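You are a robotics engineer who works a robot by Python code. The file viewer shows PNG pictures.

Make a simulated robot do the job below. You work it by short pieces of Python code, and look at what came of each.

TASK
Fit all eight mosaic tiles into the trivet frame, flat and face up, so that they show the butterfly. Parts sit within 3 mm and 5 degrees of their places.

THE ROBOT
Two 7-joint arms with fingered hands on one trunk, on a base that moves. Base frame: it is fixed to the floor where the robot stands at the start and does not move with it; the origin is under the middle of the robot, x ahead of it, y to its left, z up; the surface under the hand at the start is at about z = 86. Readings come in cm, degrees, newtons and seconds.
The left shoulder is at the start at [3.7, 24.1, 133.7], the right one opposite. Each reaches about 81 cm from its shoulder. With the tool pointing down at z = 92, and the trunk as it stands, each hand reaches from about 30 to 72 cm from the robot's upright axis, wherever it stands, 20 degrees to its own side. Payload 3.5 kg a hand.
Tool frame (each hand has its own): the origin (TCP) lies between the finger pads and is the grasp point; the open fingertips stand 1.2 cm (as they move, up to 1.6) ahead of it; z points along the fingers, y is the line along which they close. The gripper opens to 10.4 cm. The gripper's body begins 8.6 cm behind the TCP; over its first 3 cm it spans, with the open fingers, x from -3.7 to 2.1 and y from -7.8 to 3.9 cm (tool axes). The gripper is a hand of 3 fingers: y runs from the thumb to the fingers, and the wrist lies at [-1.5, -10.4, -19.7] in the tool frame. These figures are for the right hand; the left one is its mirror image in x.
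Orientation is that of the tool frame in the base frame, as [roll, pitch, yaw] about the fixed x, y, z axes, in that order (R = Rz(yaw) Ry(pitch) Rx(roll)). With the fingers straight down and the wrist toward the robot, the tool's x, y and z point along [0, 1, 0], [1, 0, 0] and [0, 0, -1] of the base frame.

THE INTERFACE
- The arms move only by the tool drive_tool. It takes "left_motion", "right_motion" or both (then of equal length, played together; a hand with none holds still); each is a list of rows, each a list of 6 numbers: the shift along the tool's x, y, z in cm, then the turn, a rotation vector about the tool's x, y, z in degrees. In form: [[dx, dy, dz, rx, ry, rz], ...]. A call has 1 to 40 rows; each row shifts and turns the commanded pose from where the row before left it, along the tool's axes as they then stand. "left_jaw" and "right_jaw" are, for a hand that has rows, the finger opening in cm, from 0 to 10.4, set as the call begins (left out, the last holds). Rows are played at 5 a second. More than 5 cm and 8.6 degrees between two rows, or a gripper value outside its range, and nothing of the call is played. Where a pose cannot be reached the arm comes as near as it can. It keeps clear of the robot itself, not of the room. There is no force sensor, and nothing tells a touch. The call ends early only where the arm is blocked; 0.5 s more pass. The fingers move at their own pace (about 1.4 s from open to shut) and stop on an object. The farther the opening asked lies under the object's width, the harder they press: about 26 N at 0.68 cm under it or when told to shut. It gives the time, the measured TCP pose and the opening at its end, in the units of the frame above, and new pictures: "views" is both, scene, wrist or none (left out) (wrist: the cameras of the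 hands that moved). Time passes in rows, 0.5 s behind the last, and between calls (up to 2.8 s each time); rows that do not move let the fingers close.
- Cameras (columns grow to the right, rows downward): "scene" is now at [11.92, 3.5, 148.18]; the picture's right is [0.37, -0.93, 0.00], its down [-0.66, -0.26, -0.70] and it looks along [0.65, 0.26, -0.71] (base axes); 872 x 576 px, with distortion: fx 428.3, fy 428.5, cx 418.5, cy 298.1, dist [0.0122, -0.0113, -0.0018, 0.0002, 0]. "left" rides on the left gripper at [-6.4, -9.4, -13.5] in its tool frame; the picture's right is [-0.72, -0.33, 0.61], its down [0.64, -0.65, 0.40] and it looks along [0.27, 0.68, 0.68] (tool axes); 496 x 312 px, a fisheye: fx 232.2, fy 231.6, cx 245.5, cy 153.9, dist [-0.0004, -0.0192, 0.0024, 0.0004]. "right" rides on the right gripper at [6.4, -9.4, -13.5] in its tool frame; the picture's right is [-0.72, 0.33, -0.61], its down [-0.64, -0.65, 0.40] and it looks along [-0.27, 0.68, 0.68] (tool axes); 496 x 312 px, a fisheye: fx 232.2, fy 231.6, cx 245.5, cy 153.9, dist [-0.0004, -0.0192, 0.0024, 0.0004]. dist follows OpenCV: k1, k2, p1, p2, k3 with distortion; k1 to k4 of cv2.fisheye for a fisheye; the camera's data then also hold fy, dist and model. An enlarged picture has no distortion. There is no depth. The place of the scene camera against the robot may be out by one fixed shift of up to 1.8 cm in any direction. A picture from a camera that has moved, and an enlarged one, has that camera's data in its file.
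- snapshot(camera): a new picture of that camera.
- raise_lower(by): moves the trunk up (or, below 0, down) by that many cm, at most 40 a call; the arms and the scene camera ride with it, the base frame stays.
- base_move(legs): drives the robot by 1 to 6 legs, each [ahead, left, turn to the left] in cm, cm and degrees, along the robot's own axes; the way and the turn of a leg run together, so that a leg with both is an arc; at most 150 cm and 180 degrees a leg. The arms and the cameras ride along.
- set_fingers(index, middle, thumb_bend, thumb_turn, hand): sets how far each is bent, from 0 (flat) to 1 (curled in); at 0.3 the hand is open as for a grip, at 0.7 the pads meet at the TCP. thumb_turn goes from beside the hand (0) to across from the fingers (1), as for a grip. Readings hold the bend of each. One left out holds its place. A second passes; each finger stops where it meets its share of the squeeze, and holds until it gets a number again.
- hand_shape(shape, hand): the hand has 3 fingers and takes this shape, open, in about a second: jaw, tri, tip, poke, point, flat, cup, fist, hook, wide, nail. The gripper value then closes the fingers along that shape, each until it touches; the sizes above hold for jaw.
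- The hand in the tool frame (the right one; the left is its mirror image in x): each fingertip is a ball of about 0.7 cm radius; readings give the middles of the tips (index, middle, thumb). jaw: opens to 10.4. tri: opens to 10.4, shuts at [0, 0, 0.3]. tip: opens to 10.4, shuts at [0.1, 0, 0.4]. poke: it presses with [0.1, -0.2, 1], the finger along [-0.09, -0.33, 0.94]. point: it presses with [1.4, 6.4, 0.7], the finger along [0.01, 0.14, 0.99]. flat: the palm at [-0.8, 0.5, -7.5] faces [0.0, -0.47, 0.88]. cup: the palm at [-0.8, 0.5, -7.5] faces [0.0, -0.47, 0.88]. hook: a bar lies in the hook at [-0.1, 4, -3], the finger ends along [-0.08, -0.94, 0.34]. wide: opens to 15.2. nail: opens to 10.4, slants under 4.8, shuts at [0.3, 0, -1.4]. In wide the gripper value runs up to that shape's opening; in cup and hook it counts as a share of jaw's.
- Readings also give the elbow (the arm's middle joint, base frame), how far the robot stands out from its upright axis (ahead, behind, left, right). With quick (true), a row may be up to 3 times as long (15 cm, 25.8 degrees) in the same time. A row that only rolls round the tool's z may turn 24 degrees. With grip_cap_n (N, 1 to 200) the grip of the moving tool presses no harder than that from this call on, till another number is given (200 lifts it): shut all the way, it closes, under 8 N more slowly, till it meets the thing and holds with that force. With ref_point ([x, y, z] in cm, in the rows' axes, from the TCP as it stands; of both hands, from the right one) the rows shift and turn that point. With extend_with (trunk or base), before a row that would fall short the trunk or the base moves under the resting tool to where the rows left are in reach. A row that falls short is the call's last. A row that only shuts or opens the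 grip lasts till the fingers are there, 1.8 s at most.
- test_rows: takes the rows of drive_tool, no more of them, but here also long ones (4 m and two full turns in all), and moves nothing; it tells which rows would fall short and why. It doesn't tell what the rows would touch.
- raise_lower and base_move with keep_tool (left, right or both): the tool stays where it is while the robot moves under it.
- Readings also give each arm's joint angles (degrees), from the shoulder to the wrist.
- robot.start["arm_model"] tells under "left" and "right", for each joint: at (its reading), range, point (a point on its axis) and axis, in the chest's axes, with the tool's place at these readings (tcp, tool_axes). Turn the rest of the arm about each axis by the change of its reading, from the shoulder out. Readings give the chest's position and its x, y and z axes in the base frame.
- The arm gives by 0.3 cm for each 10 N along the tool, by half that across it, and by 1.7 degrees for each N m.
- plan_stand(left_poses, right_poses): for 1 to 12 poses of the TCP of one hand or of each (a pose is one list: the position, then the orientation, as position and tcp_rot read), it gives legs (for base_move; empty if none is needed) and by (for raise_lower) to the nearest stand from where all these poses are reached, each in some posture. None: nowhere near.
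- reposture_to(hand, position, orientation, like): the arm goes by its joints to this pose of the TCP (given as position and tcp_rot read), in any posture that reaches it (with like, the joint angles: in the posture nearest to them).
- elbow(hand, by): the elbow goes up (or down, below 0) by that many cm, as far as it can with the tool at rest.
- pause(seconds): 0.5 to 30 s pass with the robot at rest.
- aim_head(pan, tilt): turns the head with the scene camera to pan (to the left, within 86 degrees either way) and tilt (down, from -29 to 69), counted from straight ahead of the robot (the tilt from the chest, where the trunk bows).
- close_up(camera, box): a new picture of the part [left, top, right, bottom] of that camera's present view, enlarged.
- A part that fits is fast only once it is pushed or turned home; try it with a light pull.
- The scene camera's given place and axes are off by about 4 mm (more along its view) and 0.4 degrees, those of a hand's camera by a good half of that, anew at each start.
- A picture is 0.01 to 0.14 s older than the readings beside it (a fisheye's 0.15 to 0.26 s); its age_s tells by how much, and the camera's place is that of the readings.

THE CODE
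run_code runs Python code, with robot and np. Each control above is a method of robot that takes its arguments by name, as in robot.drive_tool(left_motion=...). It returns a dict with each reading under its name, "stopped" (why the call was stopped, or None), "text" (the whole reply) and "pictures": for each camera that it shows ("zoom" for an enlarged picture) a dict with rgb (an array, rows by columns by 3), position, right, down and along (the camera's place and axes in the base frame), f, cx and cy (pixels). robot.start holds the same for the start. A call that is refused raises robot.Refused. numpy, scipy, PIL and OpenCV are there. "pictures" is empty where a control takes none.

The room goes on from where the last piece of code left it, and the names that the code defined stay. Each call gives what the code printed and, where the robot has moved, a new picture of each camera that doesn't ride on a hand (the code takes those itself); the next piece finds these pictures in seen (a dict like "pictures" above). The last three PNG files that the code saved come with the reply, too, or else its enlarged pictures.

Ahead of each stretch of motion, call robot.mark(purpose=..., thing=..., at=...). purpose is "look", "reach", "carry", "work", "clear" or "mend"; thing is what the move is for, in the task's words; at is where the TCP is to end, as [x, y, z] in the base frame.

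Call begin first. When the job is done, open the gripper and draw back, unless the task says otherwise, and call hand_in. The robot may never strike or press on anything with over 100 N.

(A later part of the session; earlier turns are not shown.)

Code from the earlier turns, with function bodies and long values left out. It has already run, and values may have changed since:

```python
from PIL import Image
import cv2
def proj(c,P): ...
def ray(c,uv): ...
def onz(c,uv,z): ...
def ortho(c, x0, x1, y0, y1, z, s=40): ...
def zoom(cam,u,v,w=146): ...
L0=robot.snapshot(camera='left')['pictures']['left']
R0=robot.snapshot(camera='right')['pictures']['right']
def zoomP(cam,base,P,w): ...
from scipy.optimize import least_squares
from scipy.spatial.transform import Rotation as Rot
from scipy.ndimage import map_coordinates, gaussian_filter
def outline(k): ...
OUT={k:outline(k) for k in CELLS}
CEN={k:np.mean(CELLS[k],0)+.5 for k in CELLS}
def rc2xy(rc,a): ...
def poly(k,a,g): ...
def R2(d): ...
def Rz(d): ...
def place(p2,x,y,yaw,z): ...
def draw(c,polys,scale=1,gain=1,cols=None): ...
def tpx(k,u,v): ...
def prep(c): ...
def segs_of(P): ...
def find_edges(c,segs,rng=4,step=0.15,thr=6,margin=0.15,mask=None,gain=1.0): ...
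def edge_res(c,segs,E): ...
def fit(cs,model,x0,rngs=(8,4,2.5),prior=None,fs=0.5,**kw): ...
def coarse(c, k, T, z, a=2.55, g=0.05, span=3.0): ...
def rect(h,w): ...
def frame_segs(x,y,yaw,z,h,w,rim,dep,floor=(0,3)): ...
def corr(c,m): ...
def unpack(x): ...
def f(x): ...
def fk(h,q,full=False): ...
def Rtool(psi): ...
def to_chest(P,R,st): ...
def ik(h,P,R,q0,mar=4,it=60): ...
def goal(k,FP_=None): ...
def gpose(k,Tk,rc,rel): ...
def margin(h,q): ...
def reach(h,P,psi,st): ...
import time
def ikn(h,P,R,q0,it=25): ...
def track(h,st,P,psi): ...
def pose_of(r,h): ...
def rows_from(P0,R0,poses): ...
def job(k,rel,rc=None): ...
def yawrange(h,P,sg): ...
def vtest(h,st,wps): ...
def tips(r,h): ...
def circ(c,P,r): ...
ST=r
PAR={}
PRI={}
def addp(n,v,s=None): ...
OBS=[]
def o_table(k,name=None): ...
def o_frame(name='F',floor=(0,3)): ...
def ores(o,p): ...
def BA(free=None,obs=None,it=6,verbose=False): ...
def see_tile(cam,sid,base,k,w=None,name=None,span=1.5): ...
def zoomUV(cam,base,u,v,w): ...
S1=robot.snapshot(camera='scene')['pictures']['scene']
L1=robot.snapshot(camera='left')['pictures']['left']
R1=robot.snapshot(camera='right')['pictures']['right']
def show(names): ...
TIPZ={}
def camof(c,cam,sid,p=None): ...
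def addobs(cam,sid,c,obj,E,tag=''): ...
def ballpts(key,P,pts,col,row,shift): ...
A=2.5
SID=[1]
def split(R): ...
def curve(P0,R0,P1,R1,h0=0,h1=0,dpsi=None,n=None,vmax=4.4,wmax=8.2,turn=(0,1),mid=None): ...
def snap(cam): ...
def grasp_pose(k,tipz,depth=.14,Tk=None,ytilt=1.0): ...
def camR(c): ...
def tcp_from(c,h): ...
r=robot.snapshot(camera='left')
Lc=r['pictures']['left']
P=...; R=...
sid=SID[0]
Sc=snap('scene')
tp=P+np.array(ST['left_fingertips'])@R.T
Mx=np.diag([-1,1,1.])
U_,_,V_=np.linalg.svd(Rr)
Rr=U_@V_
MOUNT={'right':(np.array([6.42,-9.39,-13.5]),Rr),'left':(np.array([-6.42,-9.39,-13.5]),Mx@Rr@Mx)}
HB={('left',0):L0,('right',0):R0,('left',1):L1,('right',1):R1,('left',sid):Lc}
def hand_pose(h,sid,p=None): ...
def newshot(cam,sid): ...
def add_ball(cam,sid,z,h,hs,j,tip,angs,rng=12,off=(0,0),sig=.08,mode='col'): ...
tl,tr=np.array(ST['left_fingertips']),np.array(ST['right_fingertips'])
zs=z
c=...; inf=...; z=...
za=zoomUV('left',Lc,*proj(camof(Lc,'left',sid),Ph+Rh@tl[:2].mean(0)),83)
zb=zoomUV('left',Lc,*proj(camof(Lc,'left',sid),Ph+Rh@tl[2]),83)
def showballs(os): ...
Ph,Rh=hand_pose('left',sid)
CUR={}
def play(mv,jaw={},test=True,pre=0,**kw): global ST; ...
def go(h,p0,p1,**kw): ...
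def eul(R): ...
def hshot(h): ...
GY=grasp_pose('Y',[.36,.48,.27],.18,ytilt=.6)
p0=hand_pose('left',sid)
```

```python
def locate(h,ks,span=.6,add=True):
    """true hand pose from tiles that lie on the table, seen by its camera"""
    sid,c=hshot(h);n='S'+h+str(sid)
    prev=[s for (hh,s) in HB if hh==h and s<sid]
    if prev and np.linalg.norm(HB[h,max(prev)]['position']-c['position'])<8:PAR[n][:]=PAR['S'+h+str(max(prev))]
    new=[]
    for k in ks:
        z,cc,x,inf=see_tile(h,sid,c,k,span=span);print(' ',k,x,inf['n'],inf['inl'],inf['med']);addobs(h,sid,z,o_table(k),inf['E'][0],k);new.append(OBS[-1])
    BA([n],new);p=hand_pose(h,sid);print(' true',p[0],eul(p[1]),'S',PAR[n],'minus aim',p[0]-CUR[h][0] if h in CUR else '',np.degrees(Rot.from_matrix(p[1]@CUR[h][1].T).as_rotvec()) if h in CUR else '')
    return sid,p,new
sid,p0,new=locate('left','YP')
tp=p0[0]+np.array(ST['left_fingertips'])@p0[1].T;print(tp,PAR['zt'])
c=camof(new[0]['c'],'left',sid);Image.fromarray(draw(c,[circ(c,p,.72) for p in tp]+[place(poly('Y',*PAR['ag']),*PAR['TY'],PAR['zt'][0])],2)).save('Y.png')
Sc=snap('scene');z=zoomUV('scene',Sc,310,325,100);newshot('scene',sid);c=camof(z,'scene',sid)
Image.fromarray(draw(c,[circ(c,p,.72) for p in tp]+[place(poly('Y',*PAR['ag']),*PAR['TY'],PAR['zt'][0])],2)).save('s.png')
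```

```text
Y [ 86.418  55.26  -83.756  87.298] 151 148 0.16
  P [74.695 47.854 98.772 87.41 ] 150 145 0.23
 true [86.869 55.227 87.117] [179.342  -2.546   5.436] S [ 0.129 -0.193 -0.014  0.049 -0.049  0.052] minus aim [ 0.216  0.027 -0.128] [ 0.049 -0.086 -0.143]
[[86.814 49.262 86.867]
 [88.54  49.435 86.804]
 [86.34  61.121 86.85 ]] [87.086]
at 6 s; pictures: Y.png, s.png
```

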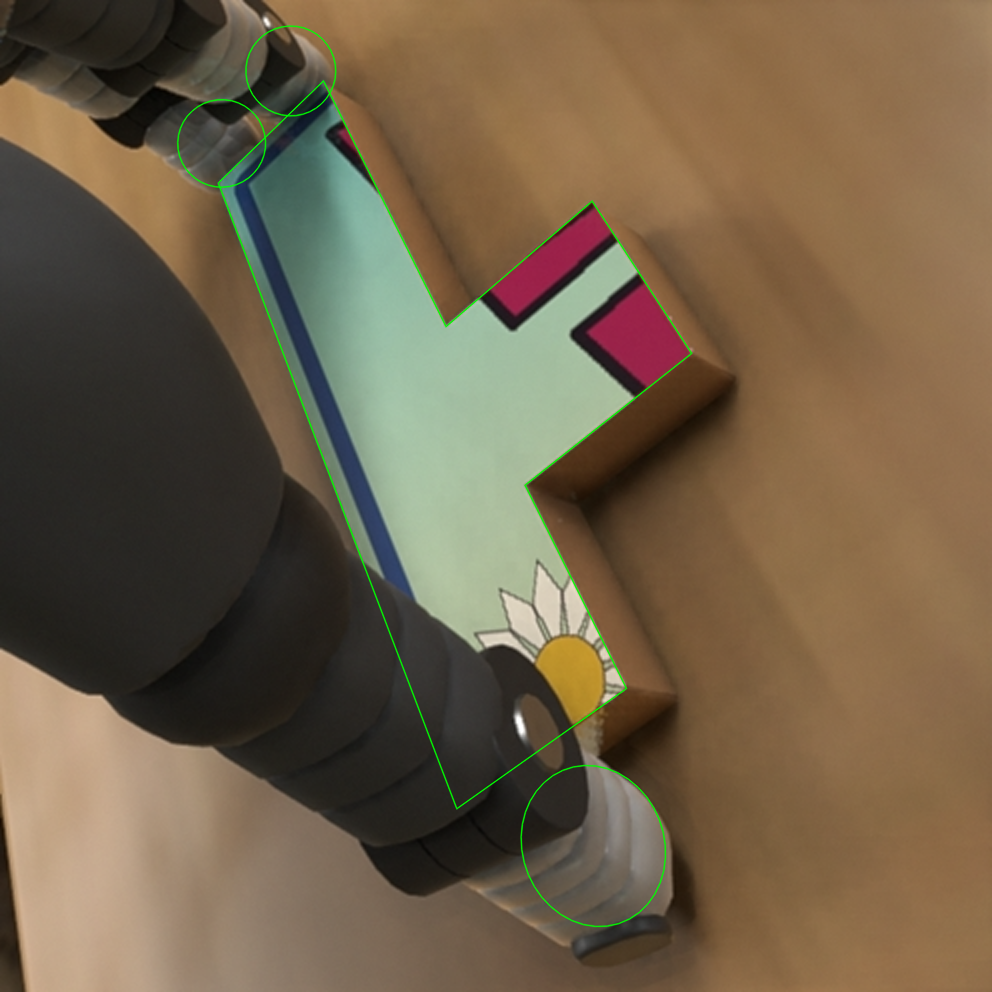

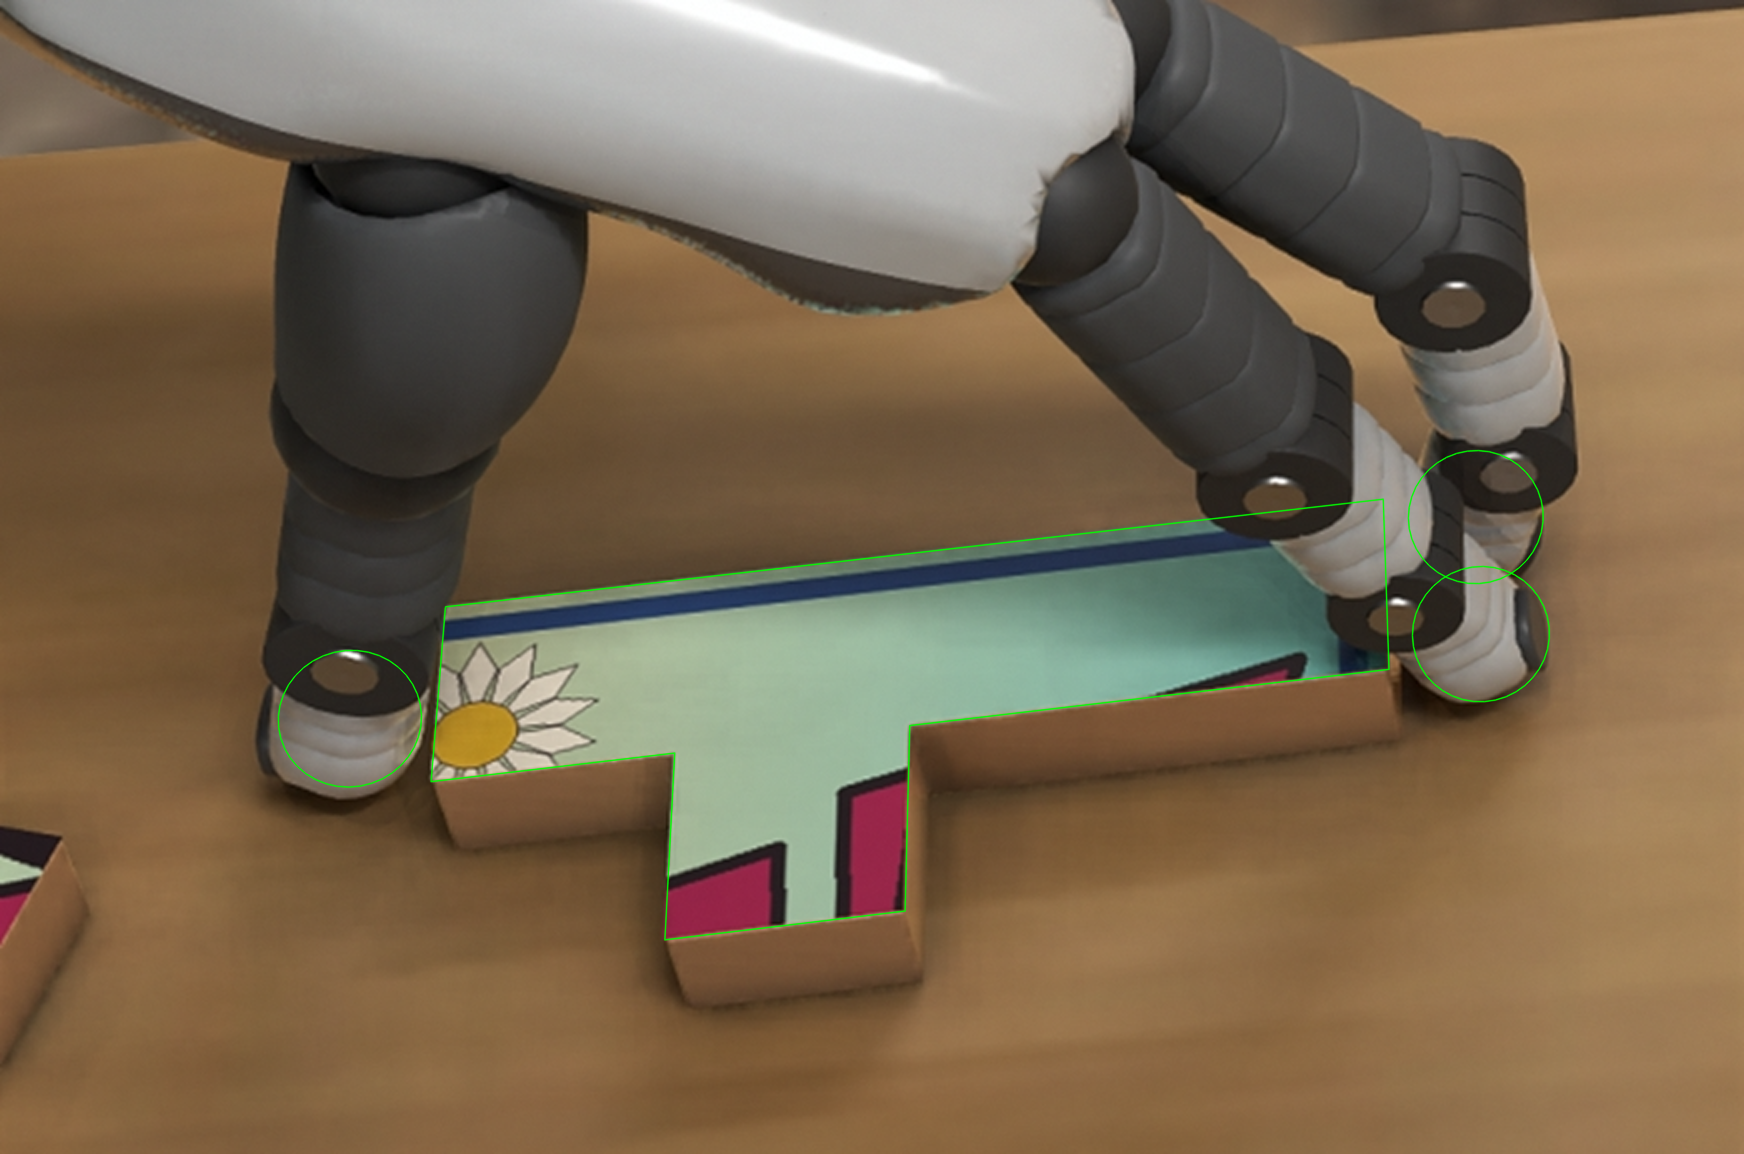

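```python
tgt=(p0[0]+[-.29,-.03,.16],p0[1])
play(go('left',p0,tgt,n=2))
sid,p0,new=locate('left','YP')
tp=p0[0]+np.array(ST['left_fingertips'])@p0[1].T;print(tp)
print(place(poly('Y',*PAR['ag']),*PAR['TY'],PAR['zt'][0]))
```

```text
left 2 rows; stopped None read [86.7  55.31 87.01] read-aim [ 0.121  0.113 -0.267] [0.134 0.26  0.071] w 10.38 [[-0.63, 5.93, 0.29], [1.1, 5.92, 0.43], [0.02, -5.92, 0.2]] [40.7, 33.0, -14.3, 37.9, 74.2, -70.6, -89.6] chest z 133.76
  Y [ 86.297  55.576 -84.928  87.286] 143 140 0.16
  P [74.523 48.193 98.165 87.32 ] 150 145 0.1
 true [86.666 55.222 87.012] [179.426  -2.784   5.442] S [ 0.193 -0.173  0.2    0.012 -0.164  0.314] minus aim [ 0.087  0.025 -0.265] [ 0.106 -0.23   0.01 ]
[[86.613 49.258 86.751]
 [88.339 49.431 86.695]
 [86.137 61.116 86.754]]
[[88.605 50.4   87.086]
 [87.643 60.279 87.086]
 [85.228 60.044 87.086]
 [85.47  57.556 87.086]
 [82.982 57.313 87.086]
 [83.218 54.898 87.086]
 [85.705 55.141 87.086]
 [86.19  50.165 87.086]]
at 7 s; pictures: scene, 331_zoom.png, 332_zoom.png
```

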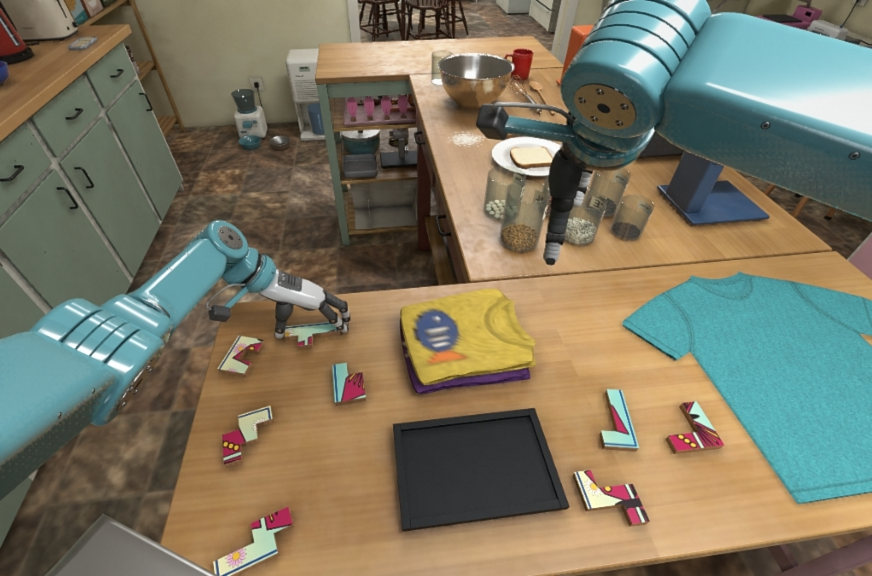

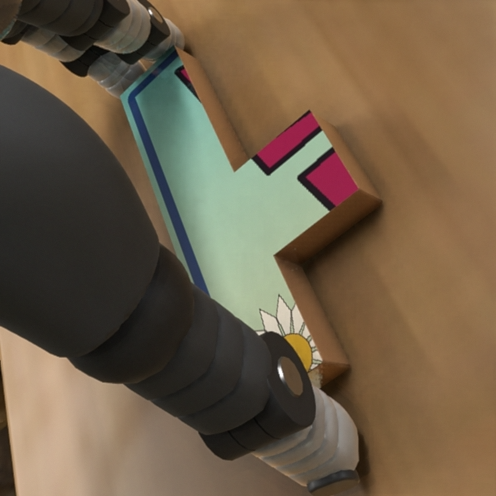

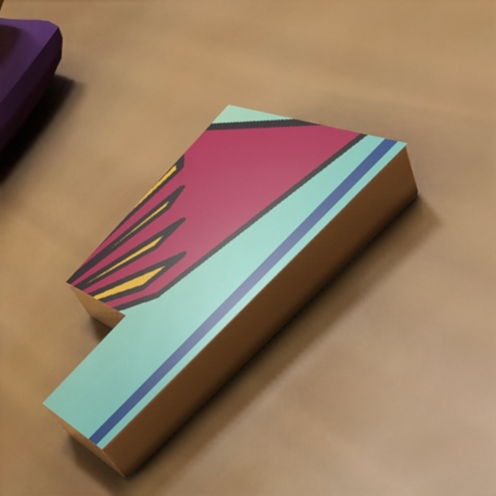

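```python
SID[0]+=1
sid,p0,new=locate('left','YP')
print(HB['left',sid]['position'],HB['left',sid-1]['position'],HB['left',sid]['along'],HB['left',sid-1]['along'],HB['left',sid]['age_s'])
for q in([37.7, 35.9, -13.9, 48.1, 74.7, -73.3, -82.7],[42.2, 32.5, -14.5, 35.1, 74.2, -70.4, -91.2],[40.7, 33.0, -14.3, 37.9, 74.2, -70.6, -89.6]):
    P,R,pts,axs=fk('left',q,True);Rc=np.array(ST['chest axes']).T;print(Rc@P+[24.69,39.67,133.78],eul(Rc@R))
print((Rc@np.cross(axs,P-pts).T*np.pi/180).round(2))
print(ST['text'])
Image.fromarray(new[0]['c']['rgb']).save('Y.png')
```

```text
Y [ 86.377  55.478 -85.04   87.134] 141 140 0.15
  P [74.593 48.077 97.861 87.068] 150 144 0.13
 true [86.668 55.209 87.011] [179.421  -2.792   5.418] S [ 0.19  -0.175  0.209  0.029 -0.164  0.334] minus aim [ 0.09   0.012 -0.266] [ 0.101 -0.238 -0.014]
[ 78.9   64.24 100.28] [ 78.9   64.24 100.28] [ 0.362 -0.659 -0.659] [ 0.362 -0.659 -0.659] 0.173
[86.402 55.222 89.885] [179.262  -2.338   5.378]
[86.92  55.286 87.001] [179.377  -2.443   5.447]
[86.63  55.266 87.12 ] [179.448  -2.41    5.454]
[[ 0.74  0.33  0.29  0.27  0.    0.39 -0.06]
 [-0.34  1.12  0.01 -0.38 -0.33  0.02 -0.03]
 [ 0.83  0.22  0.31  0.42  0.18 -0.    0.01]]
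clock: 6.8
left_position: [86.7, 55.31, 87.01]
left_tcp_rot: [179.5, -2.3, 5.5]
left_width: 10.38
left_shape: jaw
left_bend: [0.3, 0.3, 0.3, 0.97]
left_fingertips: [[-0.63, 5.93, 0.29], [1.1, 5.92, 0.43], [0.02, -5.92, 0.2]]
left_joint angles: [40.7, 33.0, -14.3, 37.9, 74.2, -70.6, -89.6]
left_elbow: [59.91, 67.55, 115.1]
right_position: [73.62, 20.22, 119.12]
right_tcp_rot: [-180.0, 0.0, 65.1]
right_width: 10.35
right_shape: jaw
right_bend: [0.3, 0.3, 0.3, 0.97]
right_fingertips: [[0.58, 5.84, 0.27], [-1.1, 5.85, 0.42], [-0.03, -5.94, 0.24]]
right_joint angles: [95.9, 6.9, -84.7, 82.2, 56.8, -86.3, 74.8]
right_elbow: [43.32, 3.32, 135.52]
left joints allow a turn about the tool's z of: [10.0, -180.0]
trunk travel left (down, up): [-43.2, 32.2]
robot x, y, heading: [23.36, 40.41, -25.2]
stands out: [61.6, 24.0, 55.8, 30.8]
chest position: [24.79, 39.78, 133.76]
chest axes: [[0.9061, -0.4205, -0.0463], [0.421, 0.9071, 0.0], [0.042, -0.0195, 0.9989]]
head pan, tilt: [21.8, 45.5]
at 7 s; pictures: Y.png
```

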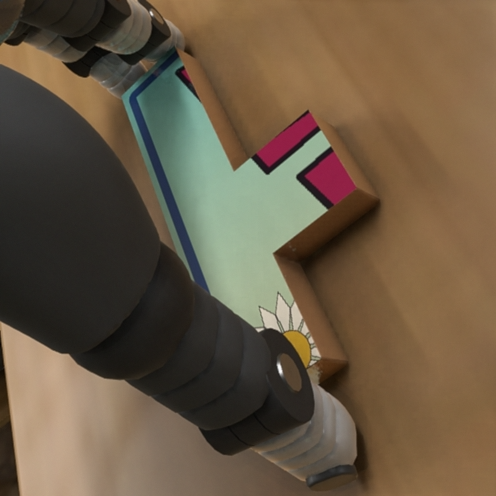

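```python
Sc=snap('scene');newshot('scene',sid);nw=[]
for k in 'UPWY':
    z,c,x,inf=see_tile('scene',sid,Sc,k,span=.5)
    if k!='Y':addobs('scene',sid,z,o_table(k),inf['E'][0],k);nw.append(OBS[-1])
    if k=='W':BA(['Sscene'+str(sid)],nw)
c=camof(z,'scene',sid);x,inf=fit([c],lambda x:segs_of(place(poly('Y',*PAR['ag']),*x,PAR['zt'][0])),PAR['TY'],rngs=(5,3,2));print('Y now',x,PAR['TY'])
for s in(2,3,4,5):
    n='Sleft'+str(s);keep=PAR[n].copy()
    for tg in('Y','P','YP'):
        os=[o for o in OBS if o['cam']=='left' and o['sid']==s and o['tag'] in tg and o['tag']!='ball'];d=BA([n],os);p=hand_pose('left',s)
        print(s,tg,p[0],eul(p[1]),d[n],[round(float(np.median(abs(ores(o,PAR)))),2) for o in os]);PAR[n][:]=keep
    p=tcp_from(HB['left',s],'left');print('   nominal',p[0],eul(p[1]))
Image.fromarray(z['rgb']).save('s.png')
```

```text
Y now [ 86.375  55.464 -85.028] [ 86.395  55.422 -84.435]
2 Y [86.3   55.115 90.185] [179.257  -2.264   5.895] [0.053 0.043 0.019 0.112 0.126 0.116] [0.15]
2 P [86.335 55.081 90.15 ] [179.179  -2.157   5.788] [0.036 0.042 0.044 0.116 0.11  0.061] [0.12]
2 YP [86.313 55.11  90.166] [179.173  -2.22    5.921] [0.017 0.022 0.009 0.056 0.049 0.019] [0.08, 0.18]
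   nominal [86.506 55.369 89.922] [179.386  -2.401   5.359]
3 Y [86.849 55.249 87.15 ] [179.458  -2.443   5.436] [0.042 0.036 0.022 0.112 0.12  0.115] [0.15]
3 P [86.88  55.229 87.13 ] [179.371  -2.548   5.386] [0.03  0.03  0.041 0.104 0.098 0.054] [0.15]
3 YP [86.869 55.227 87.117] [179.342  -2.546   5.436] [0.013 0.017 0.009 0.051 0.043 0.016] [0.13, 0.18]
   nominal [87.075 55.339 87.102] [179.393  -2.494   5.481]
4 Y [86.662 55.201 87.   ] [179.589  -2.493   6.075] [0.047 0.037 0.027 0.114 0.133 0.131] [0.17]
4 P [86.673 55.23  86.989] [179.446  -2.641   5.423] [0.029 0.029 0.04  0.102 0.096 0.052] [0.15]
4 YP [86.666 55.222 87.011] [179.426  -2.783   5.44 ] [0.017 0.018 0.011 0.054 0.054 0.021] [0.88, 0.28]
   nominal [86.785 55.447 87.159] [179.449  -2.464   5.593]
5 Y [86.665 55.195 86.996] [179.544  -2.515   6.071] [0.047 0.038 0.027 0.117 0.134 0.132] [0.14]
5 P [86.672 55.229 86.993] [179.44   -2.656   5.435] [0.03  0.03  0.041 0.106 0.098 0.053] [0.18]
5 YP [86.669 55.209 87.011] [179.421  -2.792   5.417] [0.018 0.019 0.012 0.056 0.056 0.021] [0.99, 0.29]
   nominal [86.785 55.447 87.159] [179.449  -2.464   5.593]
at 7 s; pictures: s.png
```

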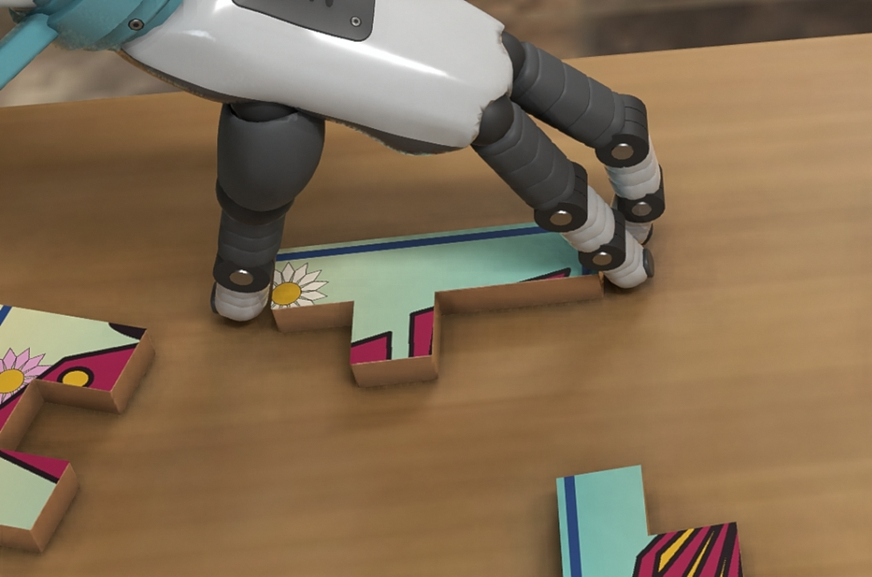

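```python
OBS[:]=[o for o in OBS if not(o['cam']=='left' and o['sid'] in(4,5) and o['tag']=='Y')]
PAR['TY_old']=PAR['TY'].copy()
BA(['Sleft5'],[o for o in OBS if o['cam']=='left' and o['sid']==5]);p0=hand_pose('left',5)
LOG=[]
play(go('left',p0,(p0[0]+[-.08,0,.31],p0[1]),n=2))
sid,p0,new=locate('left','P')
tp=p0[0]+np.array(ST['left_fingertips'])@p0[1].T;print(tp)
if 86.95<tp[2,2]<87.15:
    play({'left':(p0,[p0])},jaw={'left':0},grip_cap_n=10,test=False)
    sid,p0,new=locate('left','P')
    tp=p0[0]+np.array(ST['left_fingertips'])@p0[1].T;print(tp)
    z,c,x,inf=see_tile('left',sid,HB['left',sid],'Y',span=.6);print(x)
    Image.fromarray(draw(c,[circ(c,p,.72) for p in tp]+[place(poly('Y',*PAR['ag']),*x)],2)).save('Y.png')
    Sc=snap('scene');z=zoomUV('scene',Sc,310,325,100);Image.fromarray(z['rgb']).save('s.png')
```

```text
left 2 rows; stopped None read [86.76 55.37 87.49] read-aim [0.168 0.141 0.187] [-0.054  0.152 -0.037] w 10.38 [[-0.63, 5.93, 0.29], [1.1, 5.92, 0.43], [0.02, -5.92, 0.2]] [40.0, 33.4, -14.2, 39.6, 74.3, -70.8, -88.6] chest z 133.76
  P [74.634 48.11  97.716 87.004] 150 144 0.13
 true [86.536 55.179 87.319] [179.44   -2.647   5.366] S [ 0.163 -0.24   0.123 -0.115 -0.089  0.097] minus aim [-0.056 -0.05   0.016] [-0.001  0.009 -0.069]
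[[86.475 49.214 87.058]
 [88.201 49.385 86.998]
 [86.014 61.074 87.063]]
left 1 rows; stopped None read [86.76 55.37 87.52] read-aim [0.224 0.191 0.201] [-0.053  0.143  0.032] w 9.39 [[-0.62, 5.48, 0.47], [1.04, 5.46, 0.47], [0.05, -5.63, 0.33]] [40.0, 33.4, -14.2, 39.6, 74.2, -70.9, -88.5] chest z 133.76
  P [74.599 48.092 97.922 87.105] 150 146 0.11
 true [86.537 55.184 87.323] [179.452  -2.593   5.38 ] S [ 0.173 -0.222  0.144 -0.092 -0.065  0.072] minus aim [0.001 0.005 0.003] [0.007 0.055 0.015]
[[86.453 49.668 86.877]
 [88.102 49.843 86.952]
 [86.076 60.792 86.941]]
[ 86.378  55.599 -85.206  87.072]
at 9 s; pictures: scene, Y.png, s.png
```

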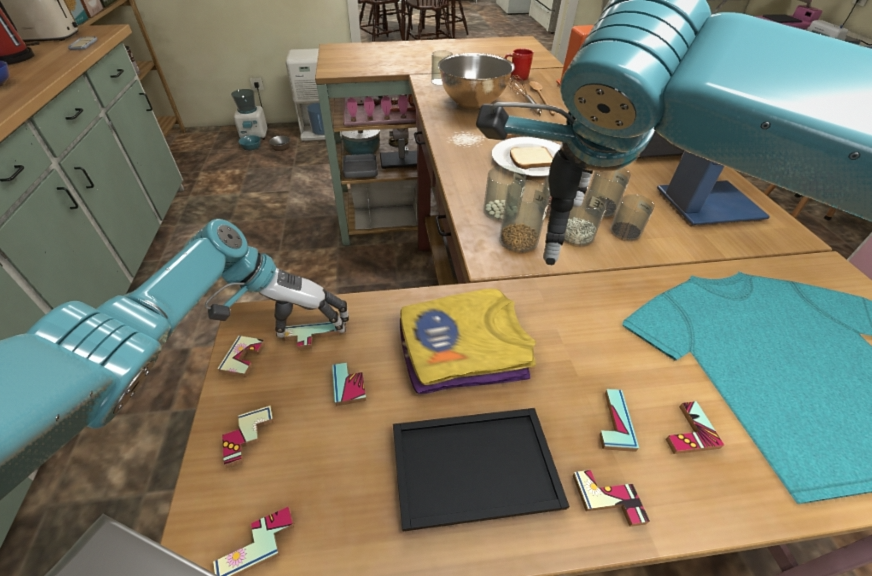

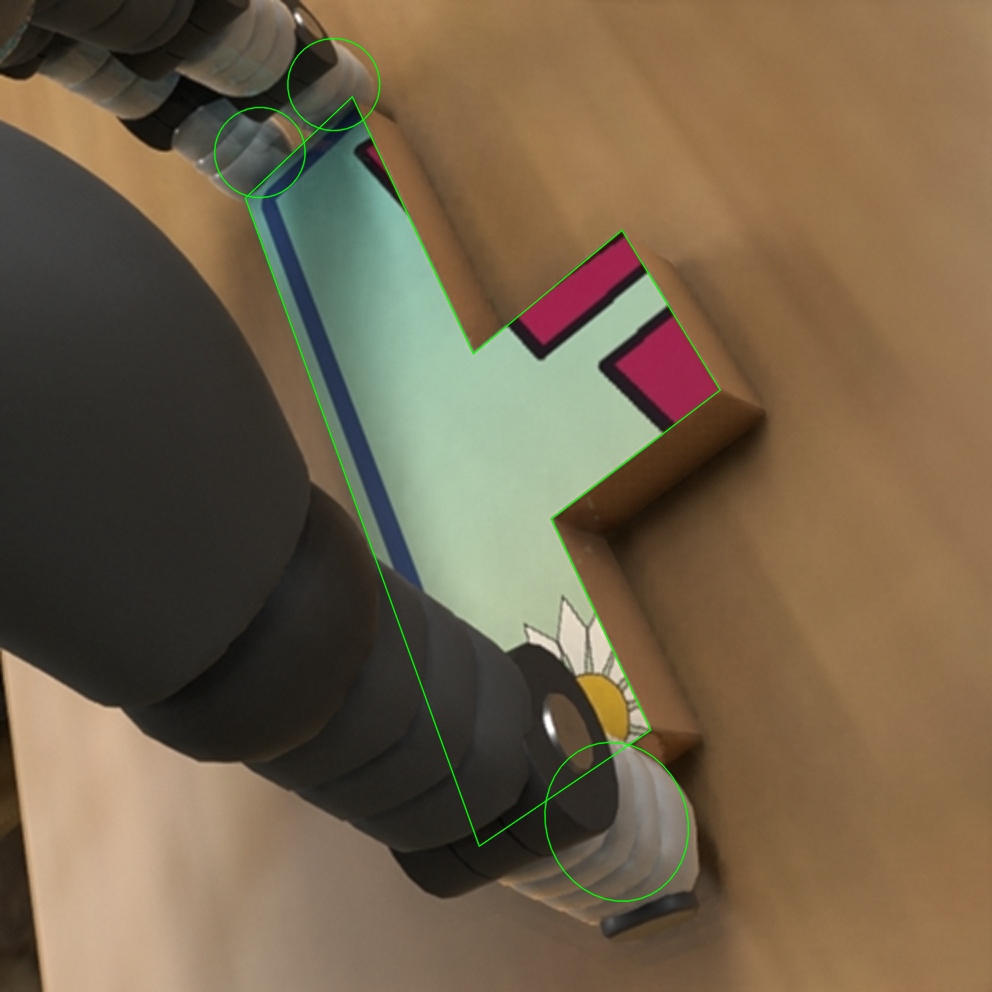

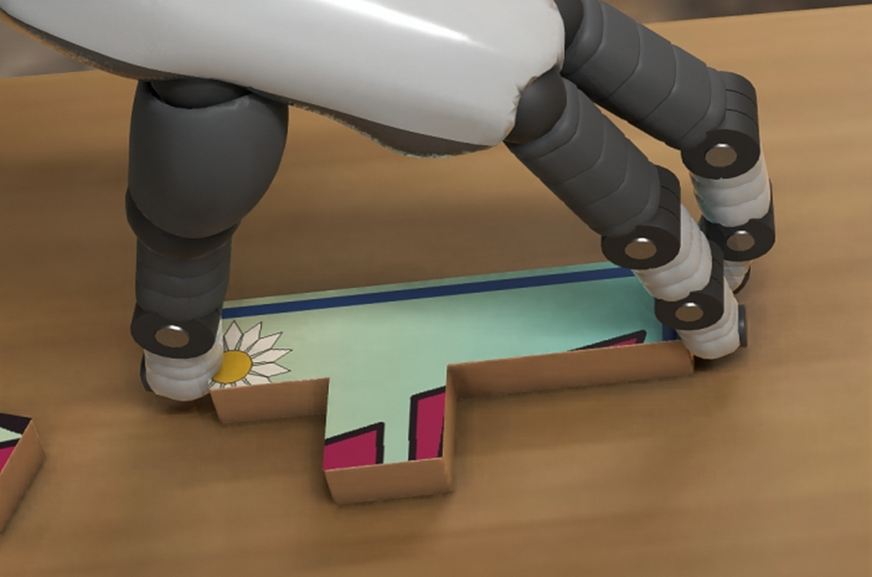

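```python
from matplotlib.path import Path as MPath
```

```text
Traceback (most recent call last):
  File "code29", line 2, in <module>
    from matplotlib.path import Path as MPath
ModuleNotFoundError: No module named 'matplotlib'
at 9 s; pictures: none, as the robot has not moved
```

```python
def inv(p): return (-p[1].T@p[0],p[1].T)
def mul(a,b): return (a[0]+a[1]@b[0],a[1]@b[1])
def flat(x,y,yaw,z): return (np.array([x,y,z],float),Rz(yaw))
TH=1.2
def tgoal(k,d=(0,0,0),up=0,F=None):
    """tile pose (top face) in the frame; d: offset (far, left, yaw); up: height of its bottom over the floor"""
    F=PAR['F'] if F is None else F
    xy=F[:2]+R2(F[2])@(rc2xy(CEN[k],A)+d[:2]);return flat(*xy,F[2]+d[2],F[3]-PAR['Fd'][3]+TH+up)
INH={'Y':mul(inv(p0),flat(*x[:3],PAR['zt'][0]))}
def hand_for(k,tp): return mul(tp,inv(INH[k]))
tgt=hand_for('Y',tgoal('Y',(-.25,-.25,0),up=.53+1.0));print(tgt[0],eul(tgt[1]))
robot.mark(purpose='carry',thing='mosaic tile Y',at=hand_for('Y',tgoal('Y',up=.3))[0].round(1).tolist())
ps=[(p0[0]+[0,0,.7],p0[1])];ps+=curve(*ps[0],*tgt,h0=11,h1=11,turn=(.08,.88))
print(np.array([p[0] for p in ps]))
play({'left':(p0,ps)})
Lc=snap('left');Image.fromarray(Lc['rgb']).resize((1488,936),Image.LANCZOS).save('w.png')
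```

```text
[60.548 37.14  89.961] [179.452  -2.593  94.467]
[[86.537 55.184 88.023]
 [86.198 54.949 90.123]
 [84.366 53.677 93.007]
 [82.304 52.245 94.621]
 [80.162 50.758 95.711]
 [77.975 49.24  96.469]
 [75.757 47.7   96.969]
 [73.515 46.143 97.244]
 [71.253 44.573 97.297]
 [68.974 42.99  97.111]
 [66.678 41.396 96.631]
 [64.364 39.79  95.722]
 [62.026 38.166 93.938]
 [60.72  37.26  91.449]
 [60.548 37.14  89.961]]
left 15 rows; stopped None read [60.73 37.29 90.03] read-aim [0.182 0.15  0.069] [ 0.011 -0.051 -0.369] w 9.44 [[-0.62, 5.48, 0.47], [1.04, 5.46, 0.47], [-0.08, -5.49, 0.29]] [-0.8, 5.0, -37.2, 114.8, -33.2, -93.8, 59.1] chest z 133.75
at 12 s; pictures: scene, w.png
```

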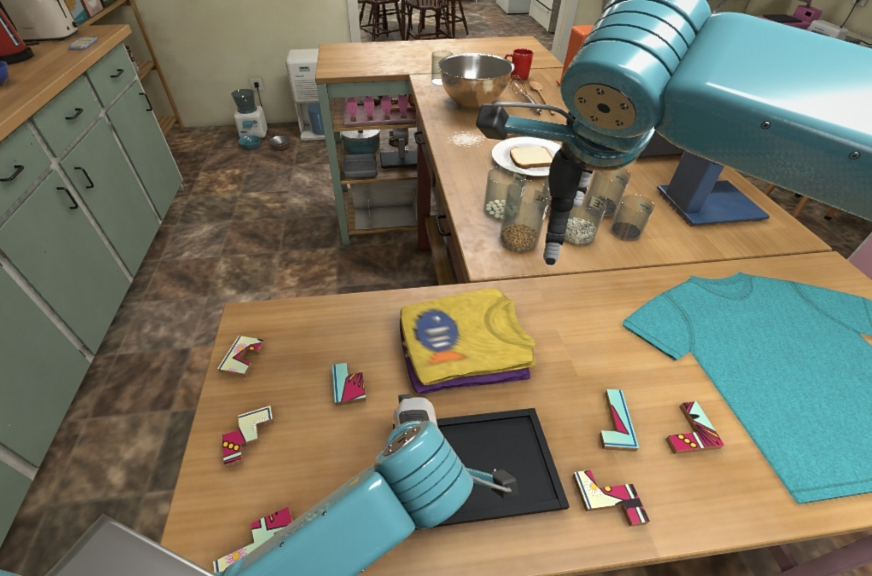

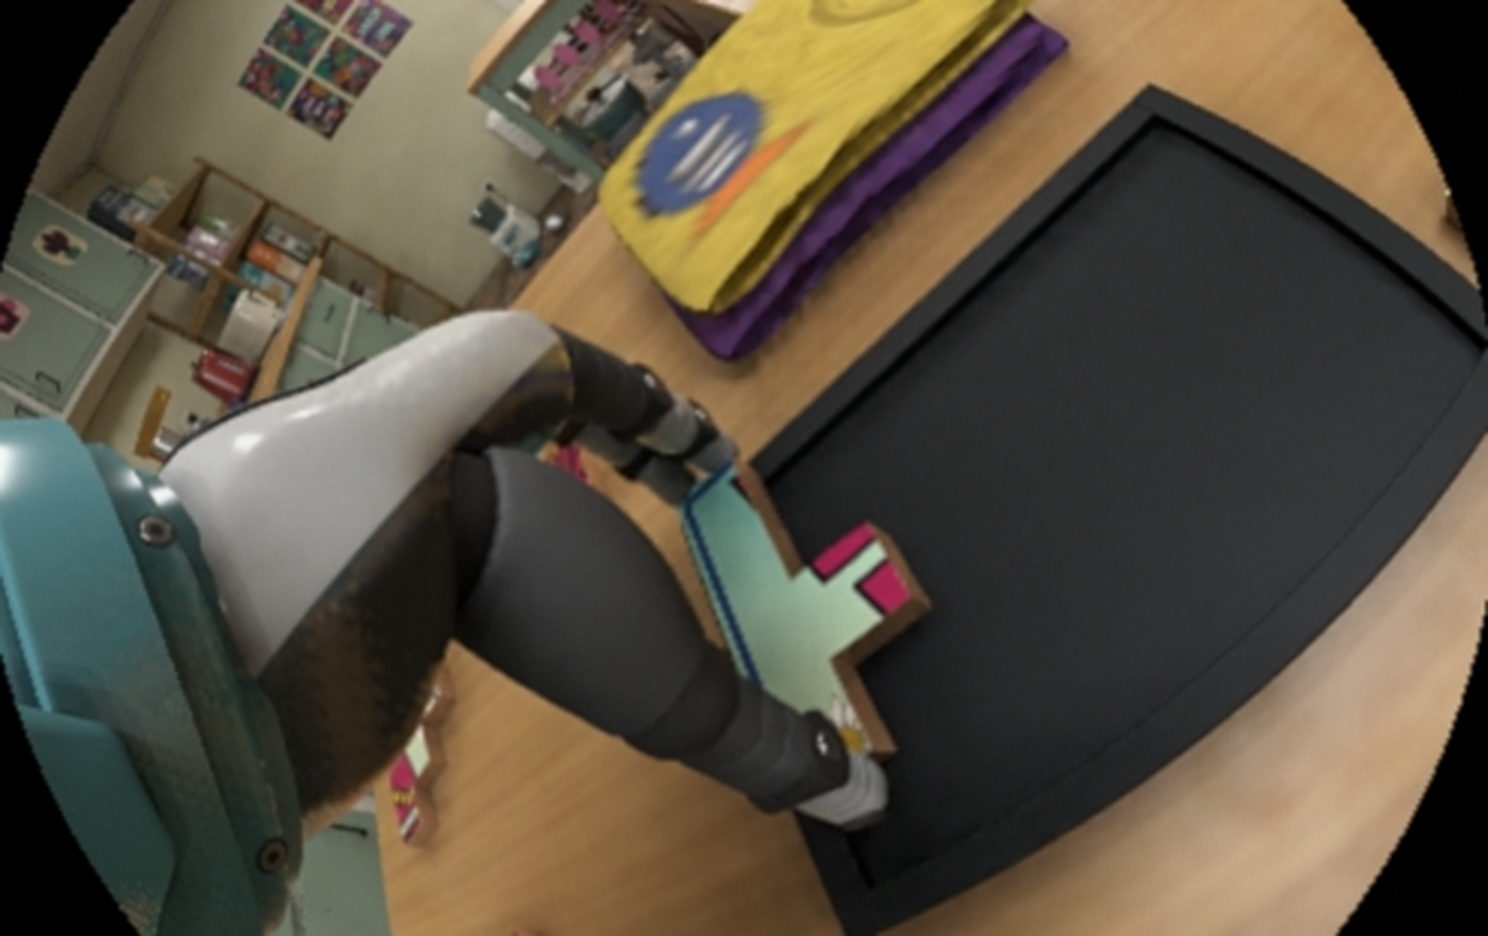

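```python
def inpoly(q,pl,m=0.0):
    q=np.asarray(q);ins=np.zeros(len(q),bool);dm=np.full(len(q),1e9)
    for a,b in segs_of(pl):
        cr=((a[1]>q[:,1])!=(b[1]>q[:,1]))&(q[:,0]<(b[0]-a[0])*(q[:,1]-a[1])/(b[1]-a[1]+1e-12)+a[0]);ins^=cr
        t=np.clip((q-a)@(b-a)/((b-a)@(b-a)),0,1);dm=np.minimum(dm,np.linalg.norm(q-a-t[:,None]*(b-a),axis=1))
    return ins|(dm<m)
def occ_prism(C,P,k,tp,m=.12):
    pl=poly(k,*PAR['ag']);c=tp[1].T@(C-tp[0]);q=(P-tp[0])@tp[1];o=np.zeros(len(P),bool)
    for z in np.linspace(0,-TH,6):
        t=(z-c[2])/(q[:,2]-c[2]);ok=(t>0)&(q[:,2]<z+.02)&(q[:,2]<-.1)
        o|=ok&inpoly(c[:2]+t[:,None]*(q[:,:2]-c[:2]),pl,m)
    return o
def occ_caps(C,P,caps):
    o=np.zeros(len(P),bool);d=P-C;L=np.linalg.norm(d,axis=1);d=d/L[:,None]
    for a,b,r0,r1 in caps:
        for s in np.linspace(0,1,10):
            v=a+(b-a)*s-C;t=np.minimum(d@v,L);o|=np.linalg.norm(v-t[:,None]*d,axis=1)<r0+(r1-r0)*s
    return o
def hand_caps(h,p,tips_=None):
    t=np.array(ST[h+'_fingertips'] if tips_ is None else tips_,float);sx=1 if h=='right' else -1;W=lambda v:p[0]+p[1]@np.array(v,float)
    tb=np.array([0,-4.6,-7.5]);m=t[2]+.3*(tb-t[2])
    c=[(W(t[2]),W(m),1.05,1.15),(W(m),W(t[2]+.6*(tb-t[2])),1.2,1.75),(W(t[2]+.6*(tb-t[2])),W(tb),1.75,1.8),(W([-.5*sx,-3,-10]),W([-.8*sx,-6,-14]),3.2,4.2),(W([-.5*sx,-3,-10]),W([-.3*sx,1,-7.5]),3.2,2.6)]
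    for i in(0,1):
        kn=np.array([t[i,0]*1.2,max(t[i,1]*.45+2.6,t[i,1]-.6),-3.0]);c+=[(W(t[i]),W(kn),.85,1.0),(W(kn),W([t[i,0]*1.2,2,-7]),1.0,1.2)]
    return c
def tile_world(k,tp,ag=None): return tp[0]+np.c_[poly(k,*(PAR['ag'] if ag is None else ag)),np.zeros(len(OUT[k]))]@tp[1].T
def visE(c,segs,E,occ):
    i,t,uv=E
    if len(i)==0:return E
    A_=np.array([s[0] for s in segs])[i];B_=np.array([s[1] for s in segs])[i];k=~occ(c['position'],A_+(B_-A_)*t[:,None]);return i[k],t[k],uv[k]
addp('bev',[0.0,0.0],[.05,.05])
def fsegs(p,name='F'):
    x,y,yaw,z=p[name];h,w,rim,dep=p['Fd'];b=p['bev'][0]
    s=segs_of(place(rect(h+2*rim,w+2*rim),x,y,yaw,z))+segs_of(place(rect(h+2*b,w+2*b),x,y,yaw,z))
    for A_,B_ in segs_of(place(rect(h,w),x,y,yaw,z-dep)):
        d=(B_-A_)/np.linalg.norm(B_-A_);s.append((A_+d*.8,B_-d*.8))
    return s
def fvis(C,E):
    """floor edges count only where the wall faces the camera well"""
    s=fsegs(PAR);keep=np.ones(len(E[0]),bool)
    for j in range(8,12):
        a,b=s[j];d=(b-a)/np.linalg.norm(b-a);n=np.array([-d[1],d[0],0]);v=C-(a+b)/2
        if (n@v)/v[2]<.25:keep&=E[0]!=j
    return tuple(e[keep] for e in E)
PLACED=[]
def placed_pose(k,p=None):
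    p=p or PAR;F=p['F'];return tgoal(k,p['D'+k],0,F) if p is PAR else flat(*(F[:2]+R2(F[2])@(rc2xy(CEN[k],A)+p['D'+k][:2])),F[2]+p['D'+k][2],F[3]-p['Fd'][3]+TH)
def held_pose(k,h,sid,p=None):
    p=p or PAR;v=p['H'+k+str(sid)];b=mul(hand_pose(h,sid,p),HB['H'+k+str(sid)]);return mul(b,(v[:3],Rot.from_rotvec(np.radians(v[3:])).as_matrix()))
def cover(cam,base,c,P,w):
    """zooms that cover the points P"""
    H,W=base['rgb'].shape[:2];uv=proj(c,P);uv=uv[(uv[:,0]>4)&(uv[:,0]<W-4)&(uv[:,1]>4)&(uv[:,1]<H-4)&(np.hypot(uv[:,0]-base['cx'],uv[:,1]-base['cy'])<(245 if cam!='scene' else 1e4))];zs=[]
    hh=w if cam!='scene' else w*H/W
    while len(uv)>3 and len(zs)<9:
        n=[((abs(uv-u)<[w*.44,hh*.44]).all(1)).sum() for u in uv];u=uv[np.argmax(n)];m=(abs(uv-u)<[w*.44,hh*.44]).all(1)
        zs.append(zoomUV(cam,base,*u,w));uv=uv[~m]
    return zs
def samp(segs,st=.5): return np.concatenate([a+(b-a)*np.linspace(0,1,int(np.linalg.norm(b-a)/st)+2)[:,None] for a,b in segs])
def measure(h,k=None,rngs=(22,9,4,2.5),keepS=True,pic='m.png',useplaced=True,quiet=False):
    """hand pose against the frame (and placed tiles), and pose of the held tile k"""
    sid,base=hshot(h);n='S'+h+str(sid)
    prev=[s for (hh,s) in [x for x in HB if isinstance(x,tuple)] if hh==h and s<sid]
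    if keepS and h in CUR and prev and np.linalg.norm(HB[h,max(prev)]['position']-base['position'])<5:
        PAR[n][:]=least_squares(lambda v:(lambda q:np.r_[q[0]-CUR[h][0],10*Rot.from_matrix(q[1].T@CUR[h][1]).as_rotvec()])(tcp_from(corr(base,v),h)),PAR[n]).x
    Hn=None
    if k:Hn='H'+k+str(sid);HB[Hn]=INH[k];addp(Hn,np.zeros(6),[.5,.5,.5,5,5,5])
    c0=camof(base,h,sid)
    def occ_hand(C,P):return occ_caps(C,P,hand_caps(h,hand_pose(h,sid)))
    def occ_all(C,P):
        o=occ_hand(C,P)
        if k:o|=occ_prism(C,P,k,held_pose(k,h,sid))
        for kk in PLACED:o|=occ_prism(C,P,kk,placed_pose(kk),.08)
        return o
    P=samp(fsegs(PAR)[:8]+[s for kk in PLACED for s in segs_of(tile_world(kk,placed_pose(kk)))],.8);P=P[~occ_all(c0['position'],P)]
    zs=cover(h,base,c0,P,125);zt=[]
    if k:
        P=tile_world(k,held_pose(k,h,sid));Ps=samp(segs_of(P));Ps=Ps[~occ_hand(c0['position'],Ps)];uv=proj(c0,Ps);zt=[zoomUV(h,base,*((uv.max(0)+uv.min(0))/2),max(83,np.ptp(uv,axis=0).max()*1.2))]
    for it,rg in enumerate(rngs):
        new=[]
        for z in zs:
            c=camof(z,h,sid);s=fsegs(PAR);E=find_edges(c,s if it>=len(rngs)-2 else s[:4],rg,step=.3,thr=2.0 if it>=len(rngs)-2 else 10);E=visE(c,s,fvis(c['position'],E),occ_all)
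            if len(E[0]):new.append(dict(cam=h,sid=sid,c=z,deps=['M'+h,n,'F','Fd','bev'],fn=fsegs,E=E,tag='F'))
            if useplaced and it>=len(rngs)-2:
                for kk in PLACED:
                    fn=lambda p,kk=kk:segs_of(tile_world(kk,placed_pose(kk,p),p['ag']));s=fn(PAR);E=visE(c,s,find_edges(c,s,rg,step=.25),occ_all)
                    if len(E[0]):new.append(dict(cam=h,sid=sid,c=z,deps=['M'+h,n,'F','Fd','ag','D'+kk],fn=fn,E=E,tag='D'+kk))
        BA([n],new,it=4)
    if k:
        for rg in(14,7,3.5,2.5):
            c=camof(zt[0],h,sid);fn=lambda p:segs_of(tile_world(k,held_pose(k,h,sid,p),p['ag']));s=fn(PAR);E=visE(c,s,find_edges(c,s,rg,step=.12),occ_hand)
            oh=dict(cam=h,sid=sid,c=zt[0],deps=['M'+h,n,Hn,'ag'],fn=fn,E=E,tag=Hn);d=BA([Hn],[oh],it=4)
        new.append(oh)
    p=hand_pose(h,sid);rr=np.concatenate([ores(o,PAR) for o in new if o['tag']!=Hn])
    print(h,sid,'true',p[0],eul(p[1]),'-aim',p[0]-CUR[h][0],np.degrees(Rot.from_matrix(p[1]@CUR[h][1].T).as_rotvec()),'res',len(rr),np.median(abs(rr)).round(2))
    if k:
        tp=held_pose(k,h,sid);INH[k]=mul(inv(p),tp);r_=ores(oh,PAR);print('  in-hand change',PAR[Hn],'sd',d[Hn],len(r_),(abs(r_)<1).sum(),np.median(abs(r_)).round(2));report(k,tp)
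    ims=[]
    for z in zt+zs:
        c=camof(z,h,sid);im=np.clip(255*(z['rgb']/255.)**.6,0,255).astype(np.uint8)
        for o in new:
            if o['c'] is z:
                r_=ores(o,PAR)
                for q,e in zip(o['E'][2],r_):cv2.circle(im,(int(round(q[0])),int(round(q[1]))),1,(0,255,0) if abs(e)<1.2 else (255,0,0),-1)
        ims.append(im)
    while len(ims)%4:ims.append(ims[0]*0)
    Image.fromarray(np.vstack([np.hstack(ims[i:i+4]) for i in range(0,len(ims),4)])).save(pic)
    return sid,p,new
def offs(k,tp):
    g=tgoal(k);r=mul(inv(g),tp);return r[0],np.degrees(Rot.from_matrix(r[1]).as_rotvec())
def report(k,tp):
    d,r=offs(k,tp);zz=tile_world(k,tp)[:,2]-tgoal(k)[0][2];print('  tile off its place (far,left,up)',d,'turn',r,'bottom over floor',zz.min().round(2),zz.max().round(2))
def locate(h,ks,span=.6):
    sid,c=hshot(h);n='S'+h+str(sid);new=[]
    for k in ks:
        z,cc,x,inf=see_tile(h,sid,c,k,span=span)
        s=segs_of(place(poly(k,*PAR['ag']),*x));E=visE(cc,s,inf['E'][0],lambda C,P:occ_caps(C,P,hand_caps(h,hand_pose(h,sid))))
        print(' ',k,x,inf['n'],inf['inl'],inf['med'],len(E[0]));addobs(h,sid,z,o_table(k),E,k);new.append(OBS[-1])
    BA([n],new);p=hand_pose(h,sid);print(' true',p[0],eul(p[1]),'S',PAR[n],'-aim',p[0]-CUR[h][0],np.degrees(Rot.from_matrix(p[1]@CUR[h][1].T).as_rotvec()))
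    return sid,p,new
t0=time.time();sid,p0,new=measure('left','Y');print(time.time()-t0)
```

```text
left 8 true [60.725 37.2   89.91 ] [179.787  -2.871  94.246] -aim [ 0.177  0.059 -0.051] [ 0.252  0.355 -0.205] res 1032 0.23
  in-hand change [ 0.091  0.026 -0.147  3.071  0.009  0.517] sd [0.021 0.012 0.026 0.268 0.147 0.068] 149 105 0.43
  tile off its place (far,left,up) [ 0.019 -0.173  1.334] turn [3.348 0.34  0.304] bottom over floor 1.14 1.46
8.115317821502686
at 12 s; pictures: m.png
```

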